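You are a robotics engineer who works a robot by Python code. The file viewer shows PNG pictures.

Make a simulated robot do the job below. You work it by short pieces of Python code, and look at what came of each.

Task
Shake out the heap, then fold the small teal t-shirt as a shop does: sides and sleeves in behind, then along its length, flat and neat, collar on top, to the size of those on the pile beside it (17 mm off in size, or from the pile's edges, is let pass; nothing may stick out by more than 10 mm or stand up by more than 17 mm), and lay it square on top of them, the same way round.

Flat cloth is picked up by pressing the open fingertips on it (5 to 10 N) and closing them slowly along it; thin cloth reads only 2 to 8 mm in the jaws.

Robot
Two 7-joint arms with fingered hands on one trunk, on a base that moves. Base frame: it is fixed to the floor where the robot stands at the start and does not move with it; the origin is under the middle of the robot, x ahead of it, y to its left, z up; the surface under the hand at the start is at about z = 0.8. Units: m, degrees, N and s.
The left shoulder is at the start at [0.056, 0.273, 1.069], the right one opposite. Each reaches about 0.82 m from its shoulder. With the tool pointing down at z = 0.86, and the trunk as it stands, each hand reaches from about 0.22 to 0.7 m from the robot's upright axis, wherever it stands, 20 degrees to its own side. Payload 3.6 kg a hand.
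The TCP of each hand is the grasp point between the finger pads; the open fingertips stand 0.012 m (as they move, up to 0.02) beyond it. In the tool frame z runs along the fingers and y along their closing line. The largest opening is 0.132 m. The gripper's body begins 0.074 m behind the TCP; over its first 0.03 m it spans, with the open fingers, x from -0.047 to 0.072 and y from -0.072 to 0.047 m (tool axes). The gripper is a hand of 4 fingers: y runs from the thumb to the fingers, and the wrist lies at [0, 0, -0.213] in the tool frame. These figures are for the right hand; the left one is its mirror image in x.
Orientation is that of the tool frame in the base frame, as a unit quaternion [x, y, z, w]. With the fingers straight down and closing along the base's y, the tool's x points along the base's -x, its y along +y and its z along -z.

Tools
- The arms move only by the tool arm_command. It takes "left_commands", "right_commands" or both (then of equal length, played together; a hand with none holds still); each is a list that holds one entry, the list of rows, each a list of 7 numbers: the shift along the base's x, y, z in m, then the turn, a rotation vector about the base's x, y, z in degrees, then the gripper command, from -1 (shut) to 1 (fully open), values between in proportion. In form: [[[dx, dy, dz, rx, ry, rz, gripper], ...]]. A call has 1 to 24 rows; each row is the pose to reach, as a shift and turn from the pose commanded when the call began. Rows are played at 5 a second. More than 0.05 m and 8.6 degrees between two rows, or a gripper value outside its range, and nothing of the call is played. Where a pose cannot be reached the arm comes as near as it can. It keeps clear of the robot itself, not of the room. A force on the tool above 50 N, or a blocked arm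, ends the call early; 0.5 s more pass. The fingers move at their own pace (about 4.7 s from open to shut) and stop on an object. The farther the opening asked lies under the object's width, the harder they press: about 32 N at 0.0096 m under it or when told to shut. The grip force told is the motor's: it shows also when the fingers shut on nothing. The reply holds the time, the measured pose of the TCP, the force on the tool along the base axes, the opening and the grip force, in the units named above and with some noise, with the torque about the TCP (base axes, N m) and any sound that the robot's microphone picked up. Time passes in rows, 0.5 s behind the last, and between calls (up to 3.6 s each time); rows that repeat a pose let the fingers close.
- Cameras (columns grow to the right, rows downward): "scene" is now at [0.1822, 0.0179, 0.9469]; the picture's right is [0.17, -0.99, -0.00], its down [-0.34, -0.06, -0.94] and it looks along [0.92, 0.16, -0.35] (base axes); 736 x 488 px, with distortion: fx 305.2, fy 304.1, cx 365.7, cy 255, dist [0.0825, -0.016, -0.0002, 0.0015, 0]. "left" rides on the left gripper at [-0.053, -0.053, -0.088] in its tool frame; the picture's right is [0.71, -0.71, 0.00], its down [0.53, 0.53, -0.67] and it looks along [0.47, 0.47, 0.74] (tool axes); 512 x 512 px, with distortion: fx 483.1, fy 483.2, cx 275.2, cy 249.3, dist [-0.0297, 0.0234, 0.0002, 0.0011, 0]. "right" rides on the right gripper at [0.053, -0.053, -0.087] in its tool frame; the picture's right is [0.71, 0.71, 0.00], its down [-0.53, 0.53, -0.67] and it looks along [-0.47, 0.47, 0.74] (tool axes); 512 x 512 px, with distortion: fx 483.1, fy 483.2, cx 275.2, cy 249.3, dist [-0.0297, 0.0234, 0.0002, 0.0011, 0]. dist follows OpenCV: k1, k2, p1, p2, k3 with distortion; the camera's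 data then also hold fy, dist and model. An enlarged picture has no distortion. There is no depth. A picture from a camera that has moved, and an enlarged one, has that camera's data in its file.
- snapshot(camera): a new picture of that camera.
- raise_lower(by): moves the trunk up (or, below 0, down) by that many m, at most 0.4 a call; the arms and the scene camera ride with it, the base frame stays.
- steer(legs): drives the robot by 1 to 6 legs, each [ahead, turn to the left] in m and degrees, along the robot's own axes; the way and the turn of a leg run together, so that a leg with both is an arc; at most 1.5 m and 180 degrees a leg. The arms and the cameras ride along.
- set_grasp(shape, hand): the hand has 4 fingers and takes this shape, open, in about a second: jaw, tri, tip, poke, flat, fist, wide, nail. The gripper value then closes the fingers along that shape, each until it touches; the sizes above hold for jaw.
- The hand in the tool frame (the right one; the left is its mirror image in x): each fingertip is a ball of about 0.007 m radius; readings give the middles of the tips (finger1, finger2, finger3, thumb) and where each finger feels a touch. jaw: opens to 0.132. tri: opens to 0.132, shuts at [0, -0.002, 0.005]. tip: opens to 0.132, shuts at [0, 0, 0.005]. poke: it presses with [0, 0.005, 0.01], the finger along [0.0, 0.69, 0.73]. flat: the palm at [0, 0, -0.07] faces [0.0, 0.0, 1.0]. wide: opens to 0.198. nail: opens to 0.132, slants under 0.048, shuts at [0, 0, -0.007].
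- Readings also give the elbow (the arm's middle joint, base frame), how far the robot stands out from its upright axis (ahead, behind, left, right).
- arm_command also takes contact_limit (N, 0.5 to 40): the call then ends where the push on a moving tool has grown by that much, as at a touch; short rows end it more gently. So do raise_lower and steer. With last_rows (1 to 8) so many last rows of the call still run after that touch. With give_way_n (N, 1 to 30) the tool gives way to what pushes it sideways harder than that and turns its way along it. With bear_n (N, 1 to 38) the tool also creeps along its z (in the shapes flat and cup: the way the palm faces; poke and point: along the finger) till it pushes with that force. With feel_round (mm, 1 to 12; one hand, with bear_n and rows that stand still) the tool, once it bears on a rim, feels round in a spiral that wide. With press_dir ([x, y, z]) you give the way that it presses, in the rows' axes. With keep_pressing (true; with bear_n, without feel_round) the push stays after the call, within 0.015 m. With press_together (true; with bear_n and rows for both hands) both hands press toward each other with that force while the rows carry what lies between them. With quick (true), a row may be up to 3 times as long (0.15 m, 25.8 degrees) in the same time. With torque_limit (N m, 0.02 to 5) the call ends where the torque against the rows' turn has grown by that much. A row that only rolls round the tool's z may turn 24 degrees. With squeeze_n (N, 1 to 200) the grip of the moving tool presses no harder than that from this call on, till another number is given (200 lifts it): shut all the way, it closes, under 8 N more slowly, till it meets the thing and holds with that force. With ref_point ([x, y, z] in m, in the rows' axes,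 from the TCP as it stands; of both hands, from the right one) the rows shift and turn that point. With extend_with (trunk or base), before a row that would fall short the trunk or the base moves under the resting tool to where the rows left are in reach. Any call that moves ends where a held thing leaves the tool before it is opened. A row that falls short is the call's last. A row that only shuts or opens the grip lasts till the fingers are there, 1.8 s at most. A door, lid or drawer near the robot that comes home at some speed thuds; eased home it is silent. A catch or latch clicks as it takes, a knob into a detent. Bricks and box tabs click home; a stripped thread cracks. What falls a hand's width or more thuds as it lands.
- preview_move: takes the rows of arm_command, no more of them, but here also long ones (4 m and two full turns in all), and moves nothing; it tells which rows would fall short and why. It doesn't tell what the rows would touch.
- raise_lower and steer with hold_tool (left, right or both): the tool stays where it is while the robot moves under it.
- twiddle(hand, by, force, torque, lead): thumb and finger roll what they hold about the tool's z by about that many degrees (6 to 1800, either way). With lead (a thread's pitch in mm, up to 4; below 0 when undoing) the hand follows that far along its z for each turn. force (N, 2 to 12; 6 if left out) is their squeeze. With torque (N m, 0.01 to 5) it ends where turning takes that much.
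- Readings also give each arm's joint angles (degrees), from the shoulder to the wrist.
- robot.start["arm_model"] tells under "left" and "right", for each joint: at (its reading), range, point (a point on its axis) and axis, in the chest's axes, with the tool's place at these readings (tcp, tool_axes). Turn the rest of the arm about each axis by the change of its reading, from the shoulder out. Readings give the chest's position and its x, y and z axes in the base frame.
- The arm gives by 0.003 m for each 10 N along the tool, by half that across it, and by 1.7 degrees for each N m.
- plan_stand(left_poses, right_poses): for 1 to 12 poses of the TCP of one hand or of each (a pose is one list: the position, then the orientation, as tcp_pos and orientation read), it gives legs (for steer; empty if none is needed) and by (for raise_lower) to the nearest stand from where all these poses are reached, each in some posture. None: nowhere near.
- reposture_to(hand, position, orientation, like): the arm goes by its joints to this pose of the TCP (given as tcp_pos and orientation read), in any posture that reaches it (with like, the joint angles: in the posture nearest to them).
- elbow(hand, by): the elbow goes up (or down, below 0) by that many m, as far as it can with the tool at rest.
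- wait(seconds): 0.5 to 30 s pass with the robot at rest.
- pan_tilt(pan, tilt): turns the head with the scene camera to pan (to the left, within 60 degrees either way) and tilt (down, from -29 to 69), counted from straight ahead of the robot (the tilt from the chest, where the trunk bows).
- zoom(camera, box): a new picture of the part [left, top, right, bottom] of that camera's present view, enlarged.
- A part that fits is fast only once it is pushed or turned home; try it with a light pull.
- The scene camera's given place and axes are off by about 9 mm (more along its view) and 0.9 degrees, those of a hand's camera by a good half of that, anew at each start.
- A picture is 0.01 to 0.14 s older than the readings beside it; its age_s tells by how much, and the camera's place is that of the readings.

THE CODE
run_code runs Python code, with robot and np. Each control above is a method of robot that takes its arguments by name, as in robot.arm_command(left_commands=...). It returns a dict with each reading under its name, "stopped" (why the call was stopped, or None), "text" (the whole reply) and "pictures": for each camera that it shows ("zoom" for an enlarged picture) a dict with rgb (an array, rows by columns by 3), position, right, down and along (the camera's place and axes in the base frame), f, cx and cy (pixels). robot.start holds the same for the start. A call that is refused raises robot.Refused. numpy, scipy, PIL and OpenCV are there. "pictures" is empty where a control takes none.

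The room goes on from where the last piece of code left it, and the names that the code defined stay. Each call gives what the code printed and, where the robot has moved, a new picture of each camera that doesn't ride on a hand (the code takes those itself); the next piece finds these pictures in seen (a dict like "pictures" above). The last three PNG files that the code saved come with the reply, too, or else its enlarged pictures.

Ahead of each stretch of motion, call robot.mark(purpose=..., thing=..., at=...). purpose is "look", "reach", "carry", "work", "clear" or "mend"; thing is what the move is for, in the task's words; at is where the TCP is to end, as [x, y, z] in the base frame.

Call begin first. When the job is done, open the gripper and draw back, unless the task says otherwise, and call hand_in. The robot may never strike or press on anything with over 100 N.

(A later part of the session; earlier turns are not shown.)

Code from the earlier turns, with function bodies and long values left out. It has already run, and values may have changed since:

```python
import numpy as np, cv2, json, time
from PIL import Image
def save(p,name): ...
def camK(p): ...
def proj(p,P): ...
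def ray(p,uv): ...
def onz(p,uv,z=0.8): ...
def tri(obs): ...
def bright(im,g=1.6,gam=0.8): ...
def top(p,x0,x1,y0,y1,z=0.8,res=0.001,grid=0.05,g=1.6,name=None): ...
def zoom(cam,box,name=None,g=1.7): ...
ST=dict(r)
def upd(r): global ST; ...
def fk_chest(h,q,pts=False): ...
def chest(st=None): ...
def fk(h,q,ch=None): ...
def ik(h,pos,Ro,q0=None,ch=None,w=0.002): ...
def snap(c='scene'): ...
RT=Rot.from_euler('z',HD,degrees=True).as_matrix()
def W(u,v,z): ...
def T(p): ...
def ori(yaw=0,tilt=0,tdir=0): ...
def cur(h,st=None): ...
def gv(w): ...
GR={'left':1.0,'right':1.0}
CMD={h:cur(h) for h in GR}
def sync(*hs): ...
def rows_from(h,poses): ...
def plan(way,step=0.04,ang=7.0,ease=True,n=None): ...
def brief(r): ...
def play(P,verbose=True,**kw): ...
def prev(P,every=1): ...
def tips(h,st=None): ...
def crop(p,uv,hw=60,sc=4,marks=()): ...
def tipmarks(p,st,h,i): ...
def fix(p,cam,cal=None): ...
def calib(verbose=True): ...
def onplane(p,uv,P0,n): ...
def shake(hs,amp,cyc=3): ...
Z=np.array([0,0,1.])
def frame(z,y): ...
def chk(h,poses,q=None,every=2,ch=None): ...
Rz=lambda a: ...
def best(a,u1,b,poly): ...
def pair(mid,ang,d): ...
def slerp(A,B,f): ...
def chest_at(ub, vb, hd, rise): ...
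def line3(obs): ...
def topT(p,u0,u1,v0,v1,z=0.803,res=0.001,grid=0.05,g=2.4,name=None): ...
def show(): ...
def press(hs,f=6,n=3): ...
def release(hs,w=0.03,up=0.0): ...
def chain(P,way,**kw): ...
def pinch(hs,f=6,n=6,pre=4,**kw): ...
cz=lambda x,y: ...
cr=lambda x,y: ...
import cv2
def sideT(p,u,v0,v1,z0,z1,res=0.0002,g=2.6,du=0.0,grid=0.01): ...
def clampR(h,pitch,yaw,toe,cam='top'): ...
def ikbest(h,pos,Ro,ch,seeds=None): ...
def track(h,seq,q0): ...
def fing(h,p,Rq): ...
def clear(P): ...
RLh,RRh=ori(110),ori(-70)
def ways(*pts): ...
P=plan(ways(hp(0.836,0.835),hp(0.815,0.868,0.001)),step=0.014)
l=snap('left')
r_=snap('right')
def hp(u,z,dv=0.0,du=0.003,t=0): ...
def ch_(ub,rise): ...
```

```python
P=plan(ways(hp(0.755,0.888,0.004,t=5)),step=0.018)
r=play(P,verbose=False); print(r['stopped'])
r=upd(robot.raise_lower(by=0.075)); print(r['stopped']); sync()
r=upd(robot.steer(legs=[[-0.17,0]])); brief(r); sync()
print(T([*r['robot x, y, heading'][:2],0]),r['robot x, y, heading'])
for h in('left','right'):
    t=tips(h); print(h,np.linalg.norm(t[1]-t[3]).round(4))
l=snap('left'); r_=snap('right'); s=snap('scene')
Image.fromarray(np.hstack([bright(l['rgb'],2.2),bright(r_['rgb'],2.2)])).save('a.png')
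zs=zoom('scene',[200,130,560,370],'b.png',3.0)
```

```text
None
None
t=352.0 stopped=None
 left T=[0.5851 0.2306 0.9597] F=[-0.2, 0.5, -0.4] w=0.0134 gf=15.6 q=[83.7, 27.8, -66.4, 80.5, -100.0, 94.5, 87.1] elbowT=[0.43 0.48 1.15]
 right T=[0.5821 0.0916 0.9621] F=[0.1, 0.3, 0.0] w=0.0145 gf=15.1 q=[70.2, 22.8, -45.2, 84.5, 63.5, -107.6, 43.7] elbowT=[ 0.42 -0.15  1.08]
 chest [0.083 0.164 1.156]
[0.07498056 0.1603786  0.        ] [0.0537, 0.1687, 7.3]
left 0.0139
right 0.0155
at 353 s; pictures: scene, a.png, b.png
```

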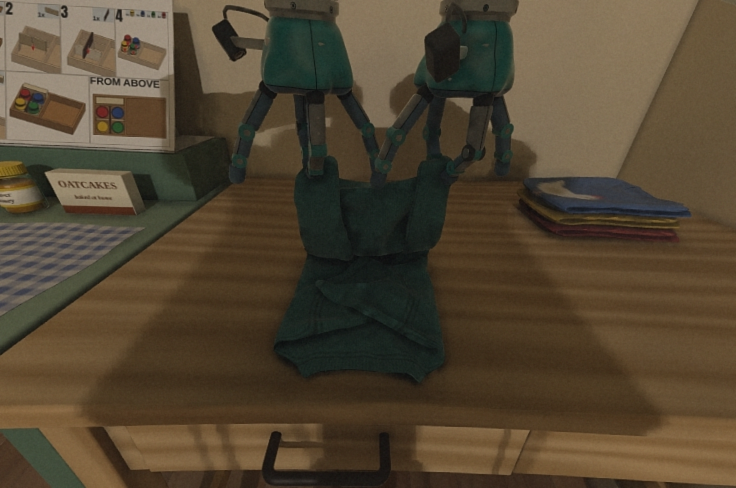

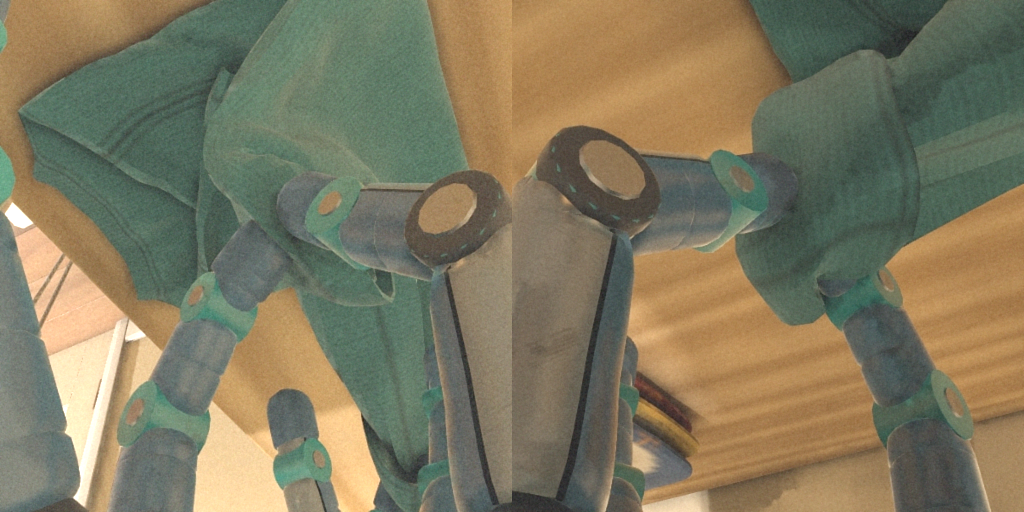

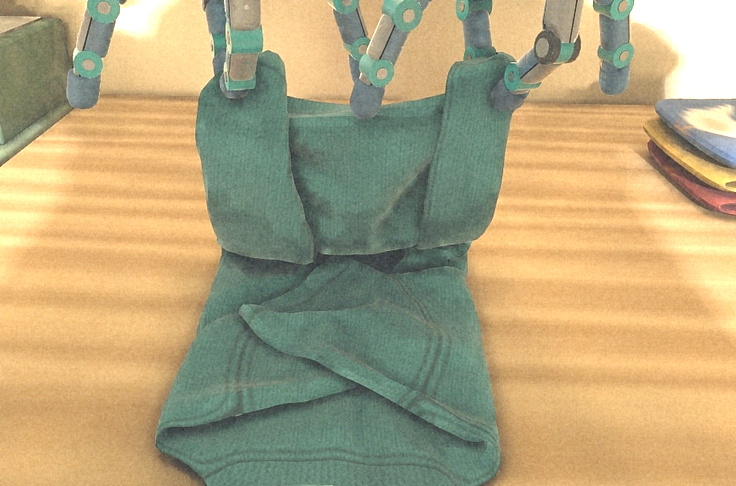

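```python
zz=zoom('scene',[250,250,470,396]); topT(fix(zz,'scene'),0.40,0.62,0.05,0.30,z=0.808,res=0.0004,grid=0.02,name='a.png',g=3.0)
topT(fix(l,'left'),0.40,0.62,0.05,0.30,z=0.808,res=0.0004,grid=0.02,name='b.png',g=2.2)
```

```text
at 353 s; pictures: a.png, b.png
```

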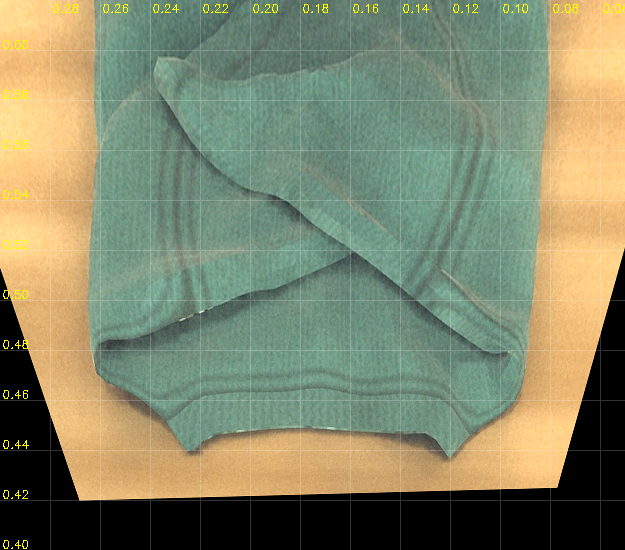

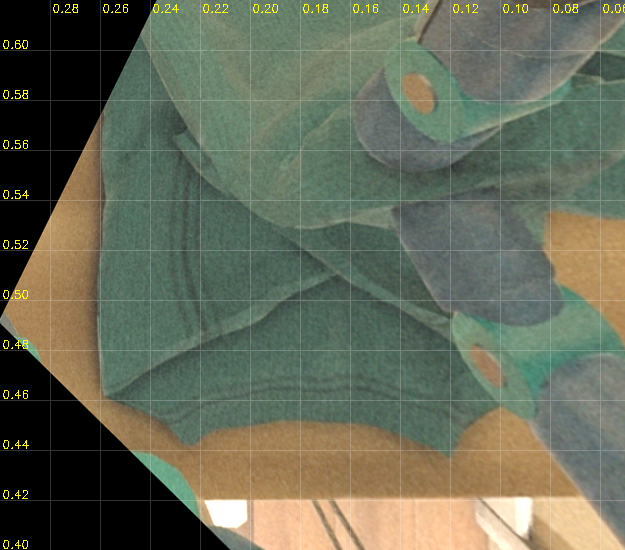

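```python
P=plan(ways(hp(0.535,0.932,0.010,t=12),hp(0.497,0.882,0.016,0.005,t=20),hp(0.484,0.848,0.018,0.006,t=24)),step=0.016)
r=play(P)
for h in('left','right'):
    t=tips(h); print(h,np.linalg.norm(t[1]-t[3]).round(4),T(t).round(3))
l=snap('left'); r_=snap('right'); s=snap('scene')
Image.fromarray(np.hstack([bright(l['rgb'],2.2),bright(r_['rgb'],2.2)])).save('a.png')
zs=zoom('scene',[210,200,510,400],'b.png',3.0)
```

```text
t=355.2 stopped=None
 left T=[0.4881 0.2447 0.8476] F=[-0.2, 0.1, 0.2] w=0.0130 gf=15.0 q=[73.0, 28.7, -82.7, 112.0, -129.4, 94.2, 118.5] elbowT=[0.42 0.5  1.09]
 right T=[0.4818 0.1063 0.8495] F=[-0.2, 0.2, 0.2] w=0.0141 gf=14.6 q=[53.6, 30.1, -64.5, 118.1, 38.7, -92.1, 67.6] elbowT=[ 0.37 -0.21  1.  ]
 > left joints allow a turn about the tool's z of: [310.0, -80.0]
 > right joints allow a turn about the tool's z of: [160.0, -310.0]
 chest [0.084 0.164 1.156]
left 0.0122 [[0.464 0.316 0.845]
 [0.486 0.243 0.846]
 [0.515 0.173 0.844]
 [0.497 0.247 0.849]]
right 0.0138 [[0.457 0.177 0.846]
 [0.489 0.108 0.851]
 [0.509 0.036 0.846]
 [0.477 0.105 0.845]]
at 355 s; pictures: scene, a.png, b.png
```

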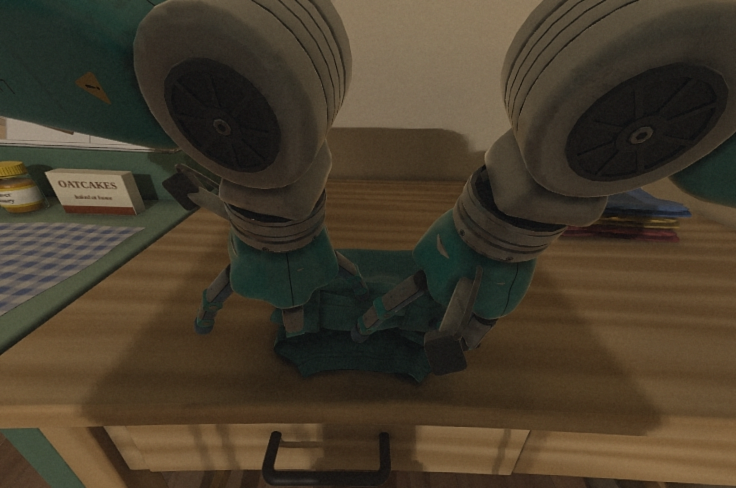

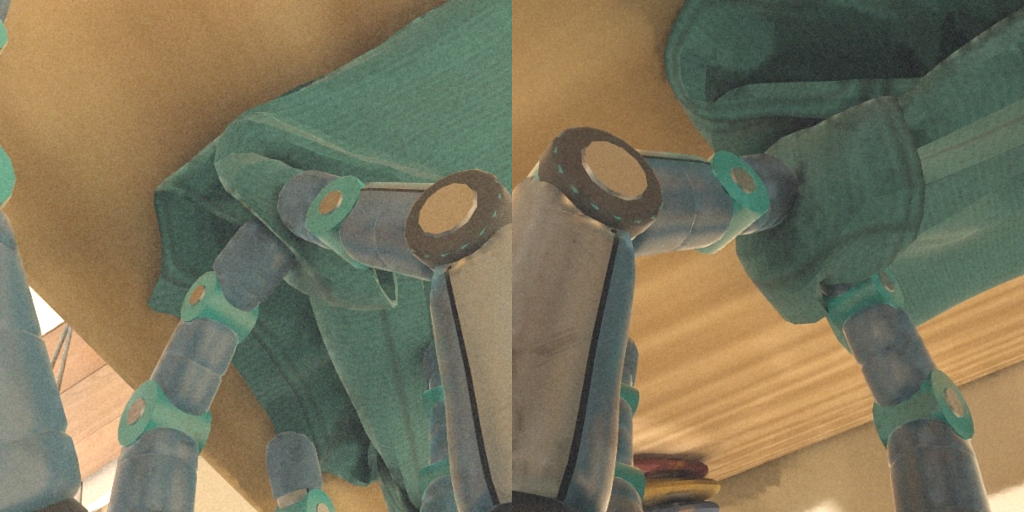

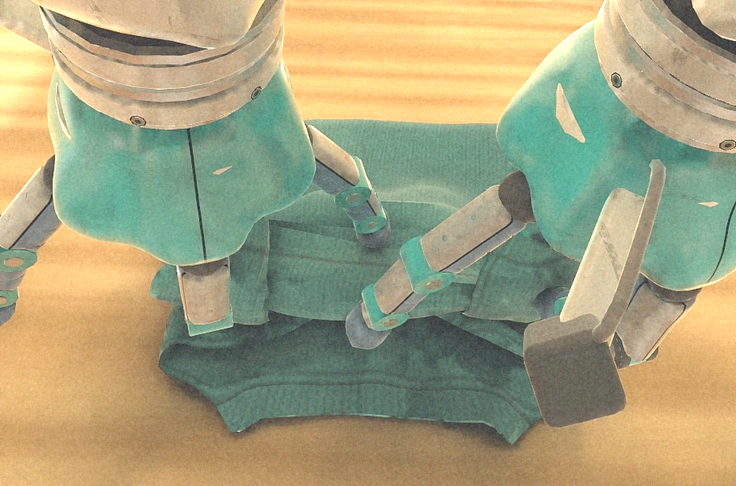

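```python
S=fix(zs,'scene'); Rr=fix(r_,'right'); L=fix(l,'left')
for z in(0.825,0.835,0.845): print('fold silhouette',z,T(onz(S,[(400,121)],z)).round(3),'curl near',T(onz(S,[(300,318),(480,320)],z)).round(3))
for z in(0.845,0.855,0.865): print('hem edge mid',z,T(onz(S,[(300,220),(430,262)],z)).round(3))
def sideU(p,v,u0,u1,z0,z1,res=0.0004,g=2.6,grid=0.02):
    us=np.arange(u0,u1,res); zs_=np.arange(z1,z0,-res)
    Uu,Zz=np.meshgrid(us,zs_); Pp=np.stack([Uu,np.full_like(Uu,v),Zz],-1)@RT.T
    uv=proj(p,Pp).astype(np.float32)
    im=cv2.remap(bright(p['rgb'],g),uv[...,0],uv[...,1],cv2.INTER_LINEAR).copy()
    for u in np.arange(np.ceil(u0/grid)*grid,u1,grid):
        x=int((u-u0)/res); cv2.line(im,(x,0),(x,8),(255,255,0),1); cv2.putText(im,'%.2f'%u,(x-14,22),0,0.35,(255,255,0))
    for z in np.arange(np.ceil(z0/0.01)*0.01,z1,0.01):
        y=int((z1-z)/res); cv2.line(im,(0,y),(8,y),(255,255,0),1); cv2.putText(im,'%.2f'%z,(10,y+4),0,0.35,(255,255,0))
    return im
print(T(Rr['position']).round(3),T(Rr['along']).round(2),T(L['position']).round(3),T(L['along']).round(2))
topT(Rr,0.42,0.72,0.03,0.30,z=0.825,res=0.0005,grid=0.02,name='a.png',g=2.4)
topT(L,0.42,0.72,0.03,0.30,z=0.825,res=0.0005,grid=0.02,name='b.png',g=2.4)
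zoom('scene',[290,270,440,370],'c.png',3.4)
```

```text
fold silhouette 0.825 [[0.658 0.161 0.825]] curl near [[0.483 0.204 0.825]
 [0.484 0.129 0.825]]
fold silhouette 0.835 [[0.639 0.161 0.835]] curl near [[0.473 0.202 0.835]
 [0.474 0.131 0.835]]
fold silhouette 0.845 [[0.621 0.162 0.845]] curl near [[0.462 0.201 0.845]
 [0.463 0.133 0.845]]
hem edge mid 0.845 [[0.525 0.208 0.845]
 [0.497 0.15  0.845]]
hem edge mid 0.855 [[0.511 0.206 0.855]
 [0.485 0.151 0.855]]
hem edge mid 0.865 [[0.497 0.204 0.865]
 [0.472 0.152 0.865]]
[0.394 0.121 0.905] [ 0.85 -0.18 -0.49] [0.482 0.299 0.946] [ 0.04 -0.49 -0.87]
at 355 s; pictures: a.png, b.png, c.png
```

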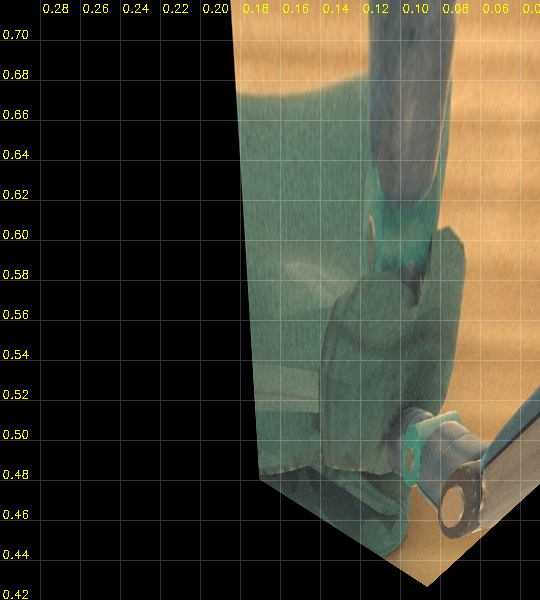

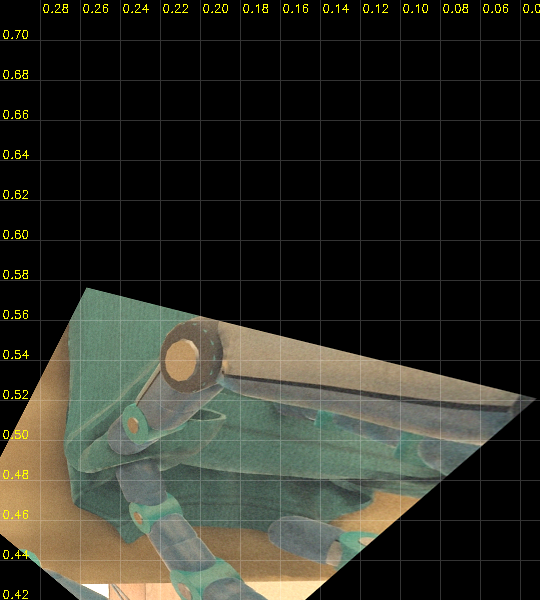

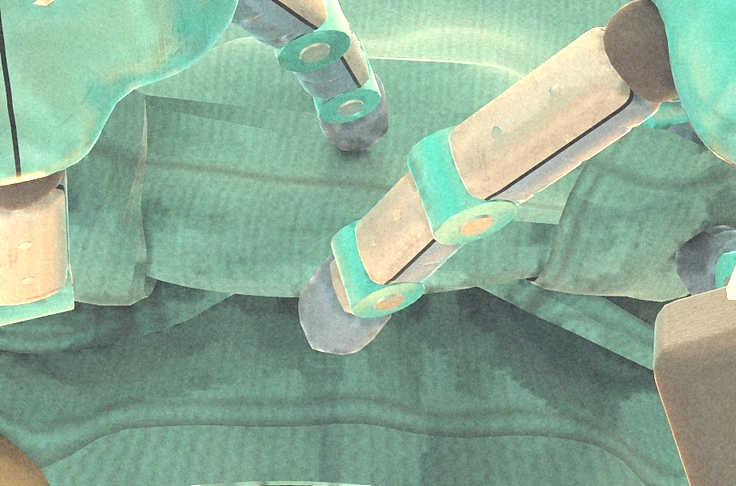

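```python
print(ST['time'])
for ub in(-0.055,-0.09):
  for h in('left','right'):
    seq=[]
    for n_,a in[('a',hp(0.484,0.848,0.018,0.006,t=24)),('b',hp(0.478,0.862,0.018,0.006,t=45)),('c',hp(0.470,0.858,0.018,0.006,t=65))]:
        seq.append((n_,a[h][0],a[h][1],ch_(ub,0.115)))
    print(ub,h); print('\n'.join(track(h,seq,ST[h+'_joint angles'])))
a=hp(0.470,0.858,0.018,0.006,t=65)
for h in a:
    p,Rq,_=a[h]; sx=-1 if h=='left' else 1
    for nm,x in(('cam',[sx*0.07,-0.07,-0.10]),('kn+',[0,0.05,-0.035]),('kn-',[0,-0.055,-0.035]),('body+',[0,0.05,-0.08]),('body-',[0,-0.072,-0.09])):
        print(h,nm,T(p+Rq@np.array(x)).round(3))
```

```text
355.2
-0.055 left
a      q=[  77.   25.  -80.   82. -125.   82.   97.] e=0.0000/0.0 elbow=[0.29 0.48 1.1 ] wrist=[0.41 0.21 1.04]
b      q=[  77.   23.  -88.   93. -146.   90.  113.] e=0.0000/0.0 elbow=[0.3  0.47 1.1 ] wrist=[0.34 0.19 1.01]
c      q=[  79.   16. -101.   92. -161.  100.  126.] e=0.0000/0.0 elbow=[0.29 0.43 1.09] wrist=[0.29 0.18 0.95]
-0.055 right
a      q=[ 61.  27. -60.  89.  46. -79.  48.] e=0.0000/0.0 elbow=[ 0.27 -0.18  1.03] wrist=[0.4  0.08 1.04]
b      q=[ 52.  31. -60. 105.  21. -71.  59.] e=0.0000/0.0 elbow=[ 0.23 -0.22  1.  ] wrist=[0.33 0.05 1.01]
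c      q=[ 40.  31. -62. 108. -10. -60.  68.] e=0.0000/0.0 elbow=[ 0.18 -0.23  0.95] wrist=[0.29 0.04 0.95]
-0.09 left
a      q=[  78.   22.  -79.   72. -124.   78.   90.] e=0.0000/0.0 elbow=[0.26 0.46 1.1 ] wrist=[0.41 0.21 1.04]
b      q=[  78.   22.  -86.   84. -145.   85.  108.] e=0.0000/0.0 elbow=[0.26 0.46 1.1 ] wrist=[0.34 0.19 1.01]
c      q=[  79.   16. -100.   85. -161.   94.  123.] e=0.0000/0.0 elbow=[0.26 0.43 1.09] wrist=[0.29 0.18 0.95]
-0.09 right
a      q=[ 64.  24. -59.  79.  48. -75.  43.] e=0.0000/0.0 elbow=[ 0.24 -0.16  1.04] wrist=[0.4  0.08 1.04]
b      q=[ 53.  29. -58.  97.  24. -67.  54.] e=0.0000/0.0 elbow=[ 0.2 -0.2  1. ] wrist=[0.33 0.05 1.01]
c      q=[ 40.  29. -58. 101.  -7. -55.  64.] e=0.0000/0.0 elbow=[ 0.16 -0.22  0.95] wrist=[0.29 0.04 0.95]
left cam [0.392 0.289 0.964]
left kn+ [0.423 0.226 0.827]
left kn- [0.465 0.242 0.923]
left body+ [0.385 0.212 0.846]
left body- [0.425 0.227 0.961]
right cam [0.33  0.131 0.839]
right kn+ [0.457 0.102 0.92 ]
right kn- [0.415 0.087 0.825]
right body+ [0.419 0.088 0.939]
right body- [0.362 0.068 0.833]
at 355 s; pictures: none, as the robot has not moved
```

```python
r=upd(robot.steer(legs=[[-0.14,0]],hold_tool='both')); brief(r); sync()
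P=plan(ways(hp(0.479,0.862,0.018,0.006,t=43),hp(0.472,0.860,0.018,0.006,t=60)),step=0.01,ang=5)
pv=prev(P)
if 'every row is in reach' in pv['text']:
    r=play(P)
for h in('left','right'):
    t=tips(h); print(h,np.linalg.norm(t[1]-t[3]).round(4),T(t).round(3))
l=snap('left'); r_=snap('right'); s=snap('scene')
Image.fromarray(np.hstack([bright(l['rgb'],2.2),bright(r_['rgb'],2.2)])).save('a.png')
c=proj(fix(s,'scene'),[W(0.48,0.175,0.83)])[0]
zs=zoom('scene',[int(c[0]-100),int(c[1]-70),int(c[0]+100),int(c[1]+63)],'b.png',3.0)
```

```text
t=358.6 stopped=None
 left T=[0.4886 0.2442 0.8474] F=[0.0, 0.3, 0.2] w=0.0130 gf=14.8 q=[76.4, 24.3, -79.3, 80.2, -125.0, 80.5, 94.8] elbowT=[0.29 0.47 1.1 ]
 right T=[0.4825 0.106  0.85  ] F=[-0.3, 0.1, -0.1] w=0.0141 gf=15.1 q=[61.8, 26.1, -60.2, 87.0, 47.1, -77.8, 48.0] elbowT=[ 0.26 -0.18  1.04]
 chest [-0.055  0.163  1.157]
every row is in reach
left fingertips at the last pose, as now bent (base frame): [[0.408, 0.371, 0.858], [0.437, 0.302, 0.857], [0.477, 0.237, 0.858], [0.445, 0.307, 0.866]]
right fingertips at the last pose, as now bent (base frame): [[0.42, 0.234, 0.86], [0.456, 0.168, 0.867], [0.489, 0.101, 0.86], [0.449, 0.165, 0.855]]
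t=361.2 stopped=None
 left T=[0.4748 0.2444 0.8604] F=[0.4, 0.4, 0.0] w=0.0128 gf=15.3 q=[83.3, 17.6, -103.7, 92.2, -152.7, 93.3, 128.3] elbowT=[0.29 0.43 1.12]
 right T=[0.4685 0.1063 0.8616] F=[0.5, -0.1, 0.3] w=0.0134 gf=15.1 q=[44.4, 31.8, -63.8, 107.2, -1.5, -62.3, 68.0] elbowT=[ 0.2  -0.23  0.97]
 > left joints allow a turn about the tool's z of: [130.0, -50.0]
 > right joints allow a turn about the tool's z of: [140.0, -330.0]
 chest [-0.055  0.163  1.158]
left 0.0133 [[0.452 0.316 0.859]
 [0.474 0.243 0.858]
 [0.504 0.173 0.859]
 [0.481 0.247 0.868]]
right 0.0149 [[0.445 0.177 0.859]
 [0.474 0.108 0.868]
 [0.498 0.037 0.86 ]
 [0.465 0.106 0.856]]
at 362 s; pictures: scene, a.png, b.png
```

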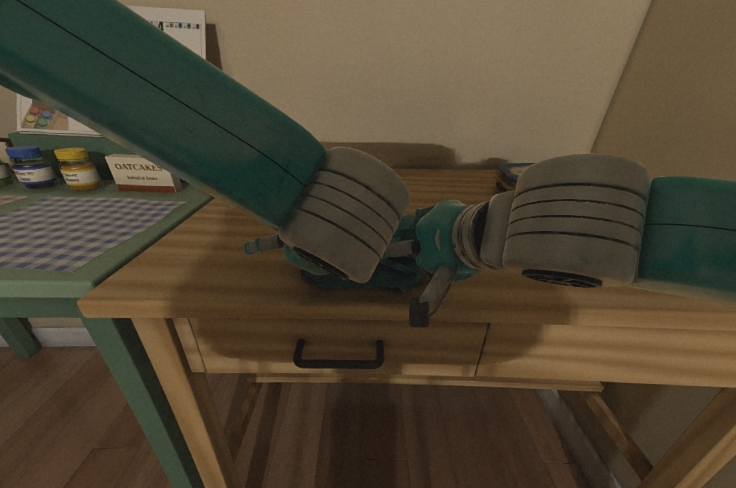

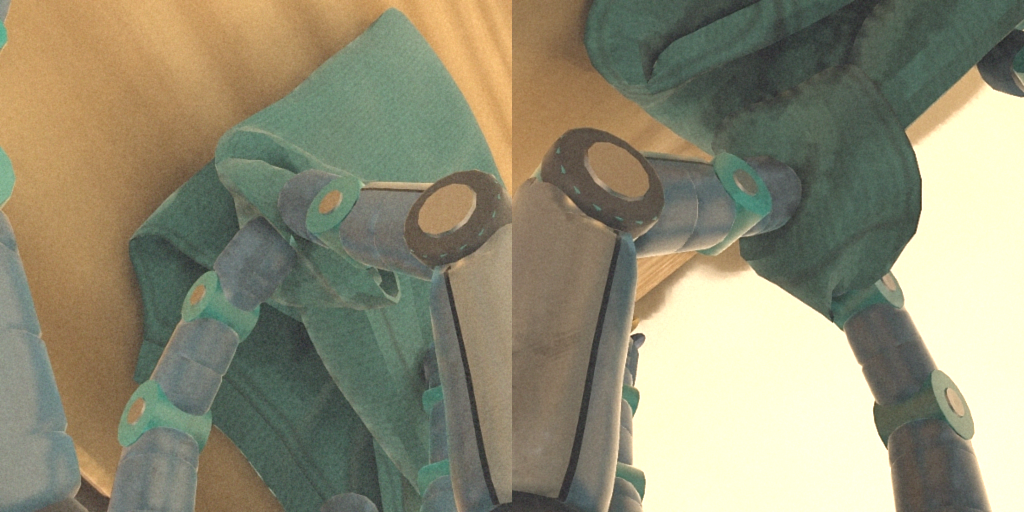

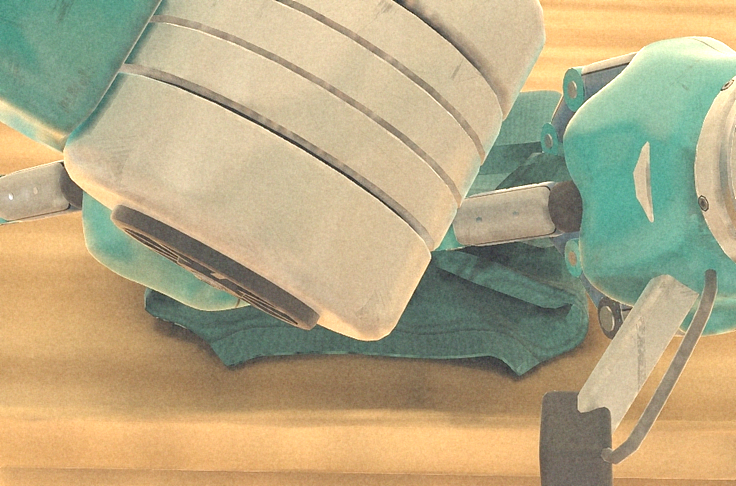

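```python
robot.mark(purpose='clear',thing='hem of the teal t-shirt',at=W(0.42,0.25,0.93).tolist())
def hq(u,z,dv,t,w,sp=0.0):
    a=hp(u,z,dv,0.006,t)
    return {'left':(a['left'][0]+W(0,sp,0),a['left'][1],gv(w)),'right':(a['right'][0]-W(0,sp,0),a['right'][1],gv(w))}
P={h:[hq(0.472,0.861,0.018,60,0.012)[h],hq(0.472,0.864,0.018,60,0.024)[h],hq(0.472,0.867,0.018,60,0.03)[h],hq(0.472,0.867,0.018,60,0.03)[h]] for h in('left','right')}
P=chain(P,ways(hq(0.44,0.875,0.012,58,0.03),hq(0.42,0.90,0.012,50,0.03,0.015),hq(0.44,0.94,0.018,30,0.03,0.08)),step=0.018,ang=7)
pv=prev(P)
if 'every row is in reach' in pv['text']:
    r=play(P)
l=snap('left'); r_=snap('right'); s=snap('scene')
Image.fromarray(np.hstack([bright(l['rgb'],2.0),bright(r_['rgb'],2.0)])).save('a.png')
c=proj(fix(s,'scene'),[W(0.52,0.175,0.83)])[0]
zs=zoom('scene',[int(c[0]-85),int(c[1]-56),int(c[0]+85),int(c[1]+57)],'b.png',3.0)
```

```text
every row is in reach
left fingertips at the last pose, as now bent (base frame): [[0.364, 0.446, 0.937], [0.394, 0.377, 0.938], [0.434, 0.312, 0.937], [0.406, 0.383, 0.943]]
right fingertips at the last pose, as now bent (base frame): [[0.397, 0.15, 0.939], [0.437, 0.086, 0.944], [0.466, 0.016, 0.939], [0.425, 0.08, 0.938]]
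t=366.0 stopped=None
 left T=[0.4434 0.324  0.94  ] F=[0.1, 0.4, -0.4] w=0.0307 gf=0.1 q=[92.5, 45.4, -92.4, 110.0, -117.5, 78.9, 109.7] elbowT=[0.27 0.55 1.22]
 right T=[0.4359 0.0265 0.9416] F=[0.2, 0.2, 0.2] w=0.0313 gf=0.1 q=[57.6, 44.7, -51.0, 115.4, 50.3, -85.3, 52.5] elbowT=[ 0.23 -0.28  1.07]
 > left joints allow a turn about the tool's z of: [300.0, -90.0]
 > right joints allow a turn about the tool's z of: [170.0, -290.0]
 chest [-0.055  0.163  1.159]
at 366 s; pictures: scene, a.png, b.png
```

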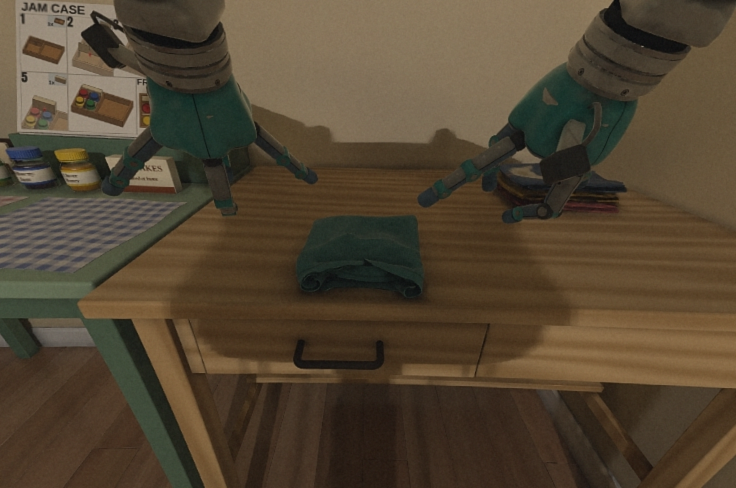

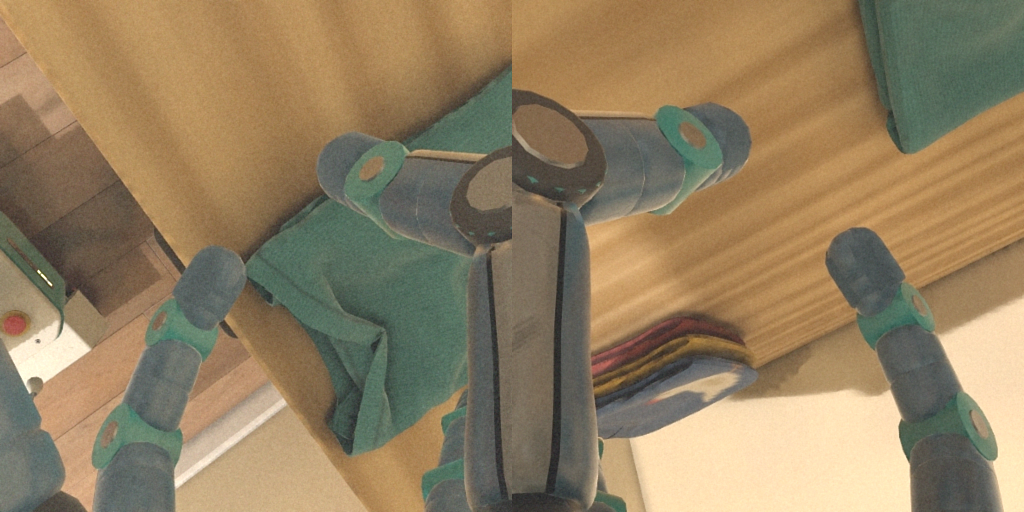

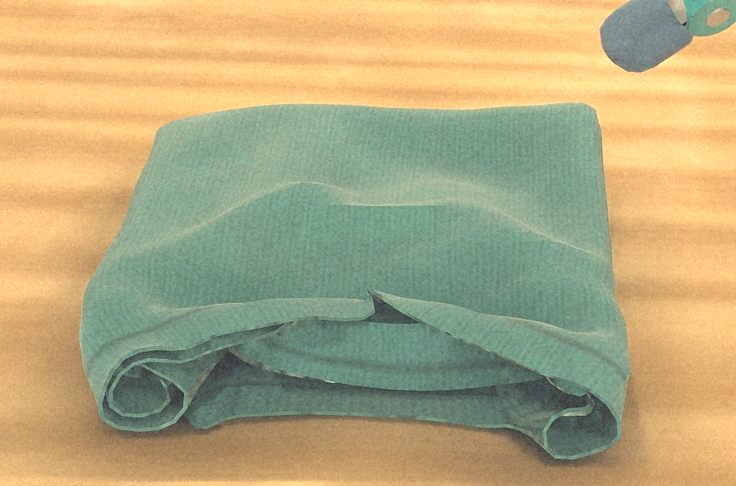

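```python
S=fix(zs,'scene'); Rr=fix(r_,'right'); L=fix(l,'left')
zl=zoom('left',[220,230,480,490],'a.png',2.4); ZL=fix(zl,'left')
topT(L,0.39,0.68,0.04,0.30,z=0.82,res=0.0005,grid=0.02,name='b.png',g=2.4)
topT(S,0.39,0.68,0.04,0.30,z=0.82,res=0.0005,grid=0.02,name='c.png',g=3.0)
print('collar tip L',T(onz(S,[(198,428)],0.804)).round(3))
print('hem L bottom',T(onz(S,[(140,430)],0.803)).round(3),'hem R bottom',T(onz(S,[(580,459)],0.803)).round(3))
print('neck mid',T(onz(S,[(360,417)],0.804)).round(3))
```

```text
collar tip L [[0.443 0.227 0.804]]
hem L bottom [[0.443 0.245 0.803]] hem R bottom [[0.433 0.109 0.803]]
neck mid [[0.451 0.176 0.804]]
at 366 s; pictures: a.png, b.png, c.png
```

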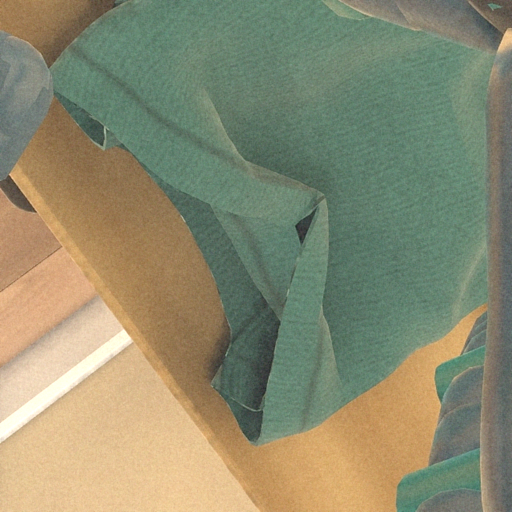

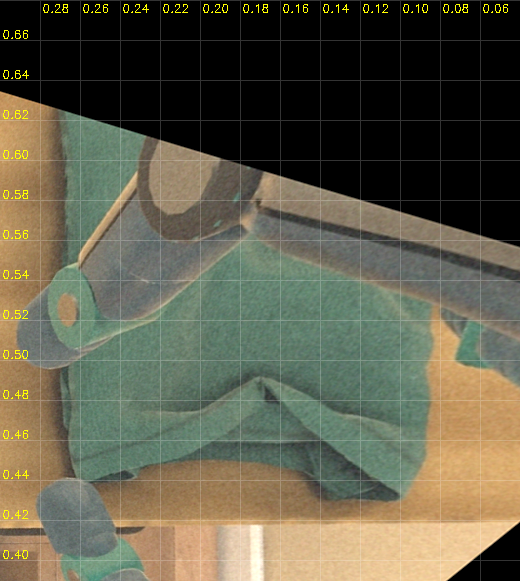

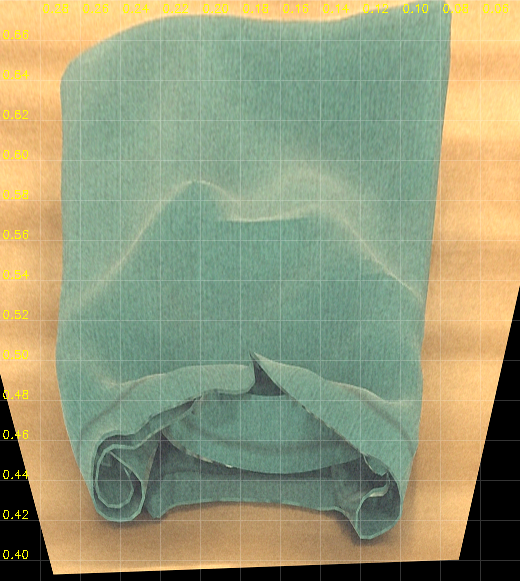

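```python
print('apex',T(tri([(S,(373,293)),(ZL,(325,197))])[0]).round(3))
print('hem R top',T(tri([(S,(622,405)),(ZL,(256,444))])[0]).round(3))
TOE={'left':-24,'right':30}
for ub in(-0.055,-0.15,-0.25):
  for rise in(0.115,):
    for h,v in(('left',0.24),('right',0.11)):
        ch=ch_(ub,rise)
        seq=[('pre',W(0.33,v,0.83),clampR(h,25,0,TOE[h],'out'),ch),('clamp',W(0.39,v,0.812),clampR(h,15,0,TOE[h],'out'),ch),('l1',W(0.43,v,0.90),clampR(h,45,0,TOE[h],'out'),ch),('l2',W(0.47,v,1.04),clampR(h,75,0,TOE[h],'out'),ch)]
        print(ub,rise,h); print('\n'.join(track(h,seq,ST[h+'_joint angles'])))
```

```text
apex [0.491 0.174 0.826]
hem R top [0.432 0.099 0.823]
-0.055 0.115 left
pre    q=[  73.   13. -104.  106. -159.  112.  169.] e=0.0307/11.2 elbow=[0.28 0.42 1.05] wrist=[0.19 0.18 0.93]
clamp  q=[  73.    5. -108.   86. -161.  112.  169.] e=0.0189/9.0 elbow=[0.27 0.38 1.04] wrist=[0.23 0.14 0.88]
l1     q=[  82.   18.  -88.   98. -140.  108.  151.] e=0.0000/0.0 elbow=[0.3  0.43 1.11] wrist=[0.29 0.15 1.04]
l2     q=[  96.   20.  -70.   72. -108.  112.  115.] e=0.0000/0.0 elbow=[0.3  0.42 1.21] wrist=[0.42 0.15 1.23]
-0.055 0.115 right
pre    q=[  71.   34. -119.  124.  -28.  -79.   -4.] e=0.0000/0.0 elbow=[ 0.27 -0.21  1.07] wrist=[0.16 0.   0.91]
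clamp  q=[  69.   32. -120.  109.  -37.  -75.    0.] e=0.0000/0.0 elbow=[ 0.27 -0.2   1.06] wrist=[0.21 0.   0.86]
l1     q=[  98.   43. -118.  118.    5.  -41.    5.] e=0.0000/0.0 elbow=[ 0.28 -0.21  1.23] wrist=[0.3  0.   1.03]
l2     q=[ 89.  49. -72.  95.  97. -58. -75.] e=0.0000/0.0 elbow=[ 0.27 -0.24  1.21] wrist=[0.42 0.   1.22]
-0.15 0.115 left
pre    q=[  75.    9. -104.   90. -160.  110.  168.] e=0.0000/0.0 elbow=[0.19 0.4  1.06] wrist=[0.15 0.15 0.91]
clamp  q=[  76.    3. -111.   69. -161.  100.  169.] e=0.0045/3.9 elbow=[0.18 0.37 1.05] wrist=[0.21 0.14 0.87]
l1     q=[  87.   16.  -92.   76. -137.   92.  140.] e=0.0000/0.0 elbow=[0.21 0.41 1.13] wrist=[0.29 0.15 1.04]
l2     q=[ 102.    3.  -73.   24. -114.   99.   86.] e=0.0001/0.0 elbow=[0.18 0.32 1.21] wrist=[0.42 0.15 1.23]
-0.15 0.115 right
pre    q=[  70.   39. -108.  111.  -25.  -59.   -5.] e=0.0000/0.0 elbow=[ 0.17 -0.23  1.08] wrist=[0.16 0.   0.91]
clamp  q=[  67.   33. -108.   93.  -39.  -55.    2.] e=0.0000/0.0 elbow=[ 0.17 -0.21  1.05] wrist=[0.21 0.   0.86]
l1     q=[ 101.   37. -122.   96.    4.  -23.   11.] e=0.0000/0.0 elbow=[ 0.2  -0.18  1.23] wrist=[0.3  0.   1.03]
l2     q=[ 121.   28. -138.   64.    5.   41.   47.] e=0.0000/0.0 elbow=[ 0.17 -0.1   1.32] wrist=[0.42 0.   1.22]
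-0.25 0.115 left
pre    q=[  78.    7. -104.   69. -158.   91.  161.] e=0.0000/0.0 elbow=[0.09 0.39 1.07] wrist=[0.15 0.15 0.91]
clamp  q=[  74.   -5. -113.   38. -161.   76.  165.] e=0.0000/0.0 elbow=[0.06 0.34 1.03] wrist=[0.2  0.15 0.86]
l1     q=[  87.    2.  -92.   35. -133.   72.  120.] e=0.0000/0.0 elbow=[0.09 0.34 1.12] wrist=[0.29 0.15 1.04]
l2     q=[ 102.    1.  -81.   11. -108.   80.   77.] e=0.0407/12.2 elbow=[0.08 0.31 1.2 ] wrist=[0.34 0.19 1.22]
-0.25 0.115 right
pre    q=[  71.   36. -103.   90.  -24.  -40.   -2.] e=0.0000/0.0 elbow=[ 0.08 -0.21  1.08] wrist=[0.16 0.   0.91]
clamp  q=[  66.   27. -101.   68.  -46.  -36.   12.] e=0.0000/0.0 elbow=[ 0.07 -0.18  1.04] wrist=[0.21 0.   0.86]
l1     q=[  98.   27. -125.   66.  -18.   -2.   36.] e=0.0000/0.0 elbow=[ 0.11 -0.13  1.2 ] wrist=[0.3  0.   1.03]
l2     q=[  99.   14. -103.   11.  -32.   65.   52.] e=0.0171/4.9 elbow=[ 0.1  -0.05  1.19] wrist=[ 0.39 -0.    1.21]
at 366 s; pictures: none, as the robot has not moved
```

```python
robot.mark(purpose='reach',thing='top half and collar of the teal t-shirt',at=W(0.63,0.165,0.86).tolist())
r=upd(robot.set_grasp(shape='jaw',hand='left')); r=upd(robot.set_grasp(shape='jaw',hand='right')); GR['left']=GR['right']=1.0
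print(r['left_fingertips'],r['right_fingertips'],r['left_width'])
def jawtips(w):
    rr=w/2+0.007; return np.array([[rr,0,.005],[0,rr,.005],[-rr,0,.005],[0,-rr,.005]])
def lowmid(Rq,w):
    t=jawtips(w)@Rq.T; i=np.argsort(t[:,2])[:2]; return t[i].mean(0),t[i]
RLs=clampR('left',47,-14,0,'top'); RRa=clampR('right',48,18,0,'out')
oL,tl=lowmid(RLs,0.132); oR,tr=lowmid(RRa,0.0)
pL=W(0.595,0.175,0.835)-oL; pR=W(0.455,0.175,0.815)-oR
print(T(pL).round(3),T(pL+tl).round(3),T(pR).round(3),T(pR+tr).round(3))
ch=chest()
print('\n'.join(track('left',[('pre',pL+Z*0.04,RLs,ch),('c',pL-Z*0.01,RLs,ch),('e',pL+W(0.028,0,-0.012),RLs,ch),('s',pL+W(-0.08,0,-0.018),RLs,ch)],ST['left_joint angles'])))
print('\n'.join(track('right',[('pre',pR+Z*0.04,RRa,ch),('c',pR,RRa,ch)],ST['right_joint angles'])))
```

```text
[[-0.0732, 0.0001, 0.0055], [0.0003, 0.0716, 0.0051], [0.0728, -0.0003, 0.0048], [-0.0008, -0.073, 0.0046]] [[0.0736, 0.0003, 0.0055], [0.0005, 0.0713, 0.0062], [-0.0731, -0.0003, 0.0052], [0.0002, -0.0722, 0.0057]] 0.1319
[0.628 0.167 0.874] [[0.583 0.125 0.835]
 [0.607 0.225 0.835]] [0.455 0.175 0.822] [[0.457 0.17  0.815]
 [0.453 0.18  0.815]]
pre    q=[  91.   14.  -98.   50. -113.   40.   16.] e=0.0000/0.0 elbow=[0.29 0.4  1.16] wrist=[0.49 0.2  1.07]
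c      q=[  86.   10. -100.   43. -115.   36.   15.] e=0.0000/0.0 elbow=[0.29 0.38 1.13] wrist=[0.49 0.2  1.02]
e      q=[  83.   -4.  -88.   12. -102.   33.  -16.] e=0.0012/0.2 elbow=[0.26 0.32 1.09] wrist=[0.51 0.2  1.02]
s      q=[  77.   20.  -85.   74. -143.   55.   31.] e=0.0000/0.0 elbow=[0.29 0.45 1.1 ] wrist=[0.41 0.2  1.01]
pre    q=[ 86.  24. -98.  97.  36. -61. -39.] e=0.0000/0.0 elbow=[ 0.3  -0.13  1.15] wrist=[0.32 0.13 1.02]
c      q=[  82.   21. -100.   92.   31.  -58.  -38.] e=0.0000/0.0 elbow=[ 0.29 -0.12  1.12] wrist=[0.32 0.13 0.98]
at 368 s; pictures: scene
```

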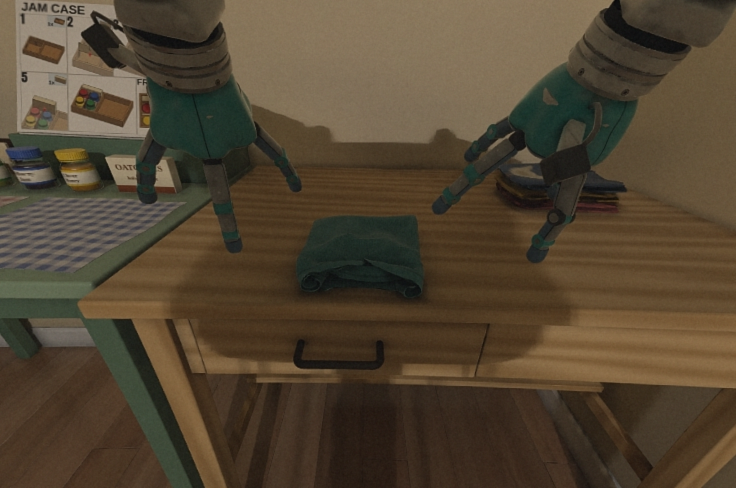

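```python
RLs=clampR('left',40,-14,0,'top'); RRa=clampR('right',48,18,0,'out')
oL,tl=lowmid(RLs,0.132); oR,tr=lowmid(RRa,0.004)
pL=W(0.590,0.175,0.835)-oL; pR=W(0.454,0.175,0.812)-oR
gC=gv(0.004)
P=plan({'left':[(pL+W(-0.04,0.04,0.06),slerp(CMD['left'][1],RLs,0.7) if False else RLs,1.0),(pL+Z*0.012,RLs,1.0)],
        'right':[(pR+W(-0.03,-0.04,0.06),RRa,gC),(pR+W(-0.012,0,0.014),RRa,gC)]},step=0.015,ang=6,n=22)
pv=prev(P)
if 'every row is in reach' in pv['text']:
    r=play(P)
    print(T(tips('left')).round(3),T(tips('right')).round(3))
    l=snap('left'); r_=snap('right'); s=snap('scene')
    Image.fromarray(np.hstack([bright(l['rgb'],2.0),bright(r_['rgb'],2.0)])).save('a.png')
    zs=zoom('scene',[275,190,445,303],'b.png',3.0)
```

```text
every row is in reach
left fingertips at the last pose, as now bent (base frame): [[0.634, 0.293, 0.926], [0.568, 0.3, 0.847], [0.556, 0.198, 0.847], [0.622, 0.19, 0.926]]
right fingertips at the last pose, as now bent (base frame): [[0.407, 0.169, 0.795], [0.364, 0.263, 0.796], [0.432, 0.296, 0.865], [0.476, 0.203, 0.864]]
t=372.7 stopped=None
 left T=[0.6188 0.1674 0.8897] F=[0.4, 0.5, 0.4] w=0.1319 gf=0.1 q=[92.0, 15.5, -107.6, 59.4, -132.3, 35.8, 41.8] elbowT=[0.29 0.41 1.16]
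 right T=[0.4424 0.1755 0.8338] F=[0.0, 0.0, 0.3] w=0.0080 gf=3.0 q=[79.5, 23.0, -95.5, 96.7, 30.8, -63.5, -40.3] elbowT=[ 0.29 -0.13  1.11]
 > left joints allow a turn about the tool's z of: [100.0, -170.0]
 > right joints allow a turn about the tool's z of: [210.0, -120.0]
 chest [-0.055  0.163  1.158]
[[0.668 0.209 0.926]
 [0.603 0.223 0.847]
 [0.578 0.124 0.847]
 [0.642 0.109 0.927]] [[0.443 0.171 0.828]
 [0.44  0.18  0.827]
 [0.447 0.182 0.834]
 [0.451 0.173 0.835]]
at 373 s; pictures: scene, a.png, b.png
```

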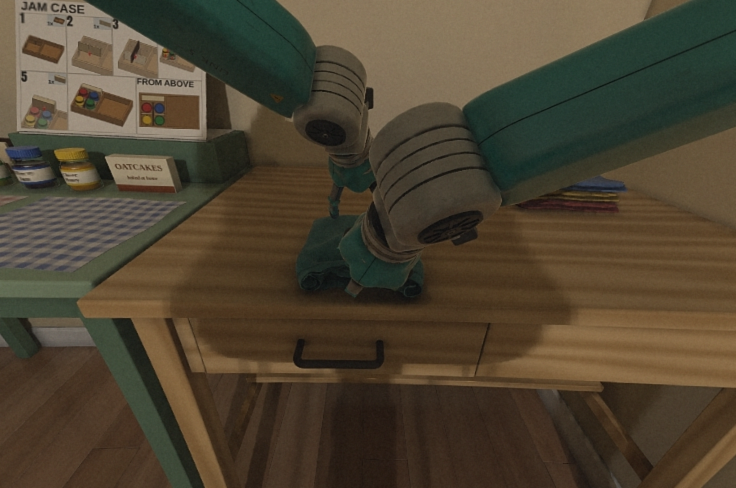

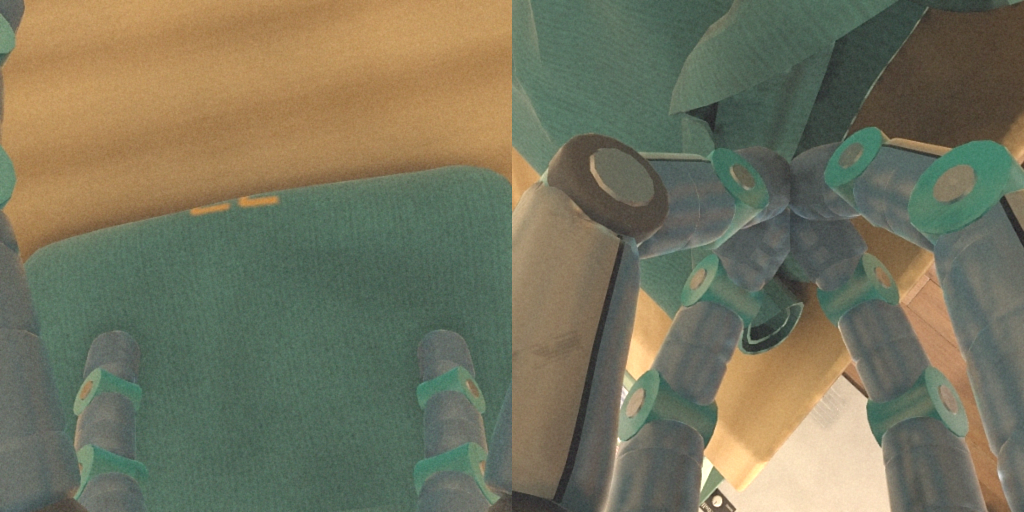

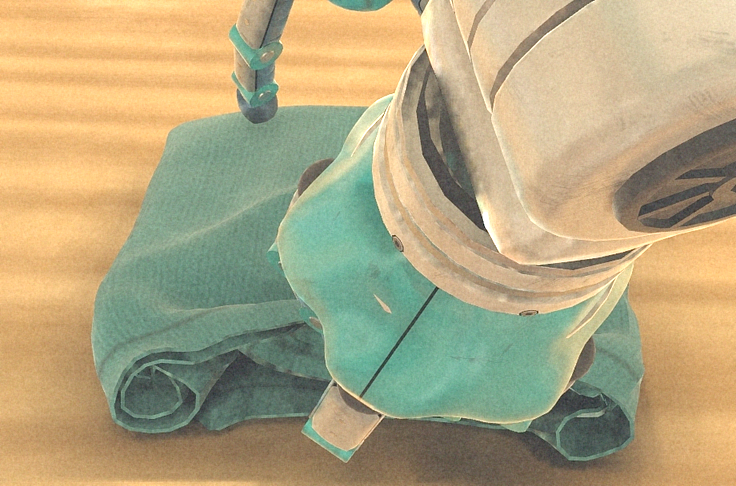

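```python
Rr=fix(r_,'right')
print('neck edge',T(onz(Rr,[(845-512,135),(885-512,68),(925-512,10)],0.805)).round(3))
for z in(0.812,0.82): print('back ply edge',T(onz(Rr,[(803-512,140),(835-512,42)],z)).round(3))
print('fold',T(onz(fix(l,'left'),[(60,240),(250,195),(450,166)],0.822)).round(3))
print('fold',T(onz(fix(l,'left'),[(60,240),(250,195),(450,166)],0.83)).round(3))
topT(Rr,0.40,0.54,0.08,0.28,z=0.806,res=0.0004,grid=0.01,name='a.png',g=2.4)
```

```text
neck edge [[0.451 0.172 0.805]
 [0.449 0.151 0.805]
 [0.446 0.137 0.805]]
back ply edge [[0.458 0.175 0.812]
 [0.458 0.149 0.812]]
back ply edge [[0.454 0.168 0.82 ]
 [0.454 0.144 0.82 ]]
fold [[0.649 0.243 0.822]
 [0.648 0.17  0.822]
 [0.641 0.092 0.822]]
fold [[0.647 0.24  0.83 ]
 [0.646 0.17  0.83 ]
 [0.639 0.096 0.83 ]]
at 373 s; pictures: a.png
```

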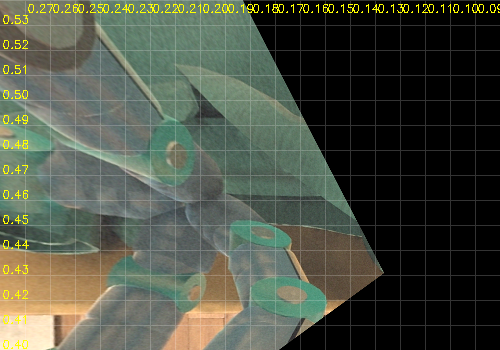

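```python
robot.mark(purpose='work',thing='top half of the teal t-shirt',at=(pL+W(0.026,0,-0.015)).tolist())
RRa=clampR('right',53,18,0,'out'); oR,tr=lowmid(RRa,0.002)
def rp(u,z): return (W(u,0.172,z)-oR,RRa,gC)
P=plan({'right':[rp(0.445,0.8165),rp(0.457,0.8155),rp(0.457,0.812)],'left':[(pL+Z*0.003,RLs,1.0),(pL-Z*0.006,RLs,1.0),(pL-Z*0.012,RLs,1.0)]},step=0.006)
r=play(P)
r=play({'right':[(CMD['right'][0],CMD['right'][1],gC)]*5},bear_n=6,press_dir=[0,0,-1])
print(T(tips('left')).round(3),T(tips('right')).round(3))
l=snap('left'); r_=snap('right'); s=snap('scene')
Image.fromarray(np.hstack([bright(l['rgb'],2.0),bright(r_['rgb'],2.0)])).save('a.png')
zs=zoom('scene',[275,190,445,303],'b.png',3.0)
```

```text
t=374.3 stopped=None
 left T=[0.6181 0.1679 0.8659] F=[0.2, -0.1, 0.6] w=0.1319 gf=0.0 q=[89.1, 13.7, -107.8, 56.5, -135.0, 34.7, 42.8] elbowT=[0.29 0.4  1.14]
 right T=[0.4577 0.1733 0.8197] F=[0.2, -0.2, 0.9] w=0.0029 gf=0.0 q=[79.9, 21.9, -95.2, 89.9, 38.7, -58.9, -46.9] elbowT=[ 0.29 -0.13  1.11]
 > left joints allow a turn about the tool's z of: [100.0, -170.0]
 > right joints allow a turn about the tool's z of: [230.0, -80.0]
 chest [-0.055  0.163  1.158]
t=375.8 stopped=None
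 left T=[0.618  0.1681 0.8661] F=[0.2, 0.0, 0.8] w=0.1319 gf=0.1 q=[89.1, 13.7, -107.8, 56.4, -135.0, 34.7, 42.8] elbowT=[0.29 0.4  1.14]
 right T=[0.4575 0.173  0.818 ] F=[0.0, -0.5, 6.0] w=0.0034 gf=0.0 q=[79.7, 21.8, -95.3, 89.8, 38.3, -58.8, -46.7] elbowT=[ 0.29 -0.13  1.11]
 > right joints allow a turn about the tool's z of: [220.0, -80.0]
 chest [-0.055  0.163  1.158]
[[0.667 0.209 0.902]
 [0.602 0.224 0.824]
 [0.577 0.125 0.824]
 [0.641 0.11  0.904]] [[0.458 0.168 0.812]
 [0.454 0.178 0.811]
 [0.464 0.182 0.818]
 [0.468 0.17  0.817]]
at 376 s; pictures: scene, a.png, b.png
```

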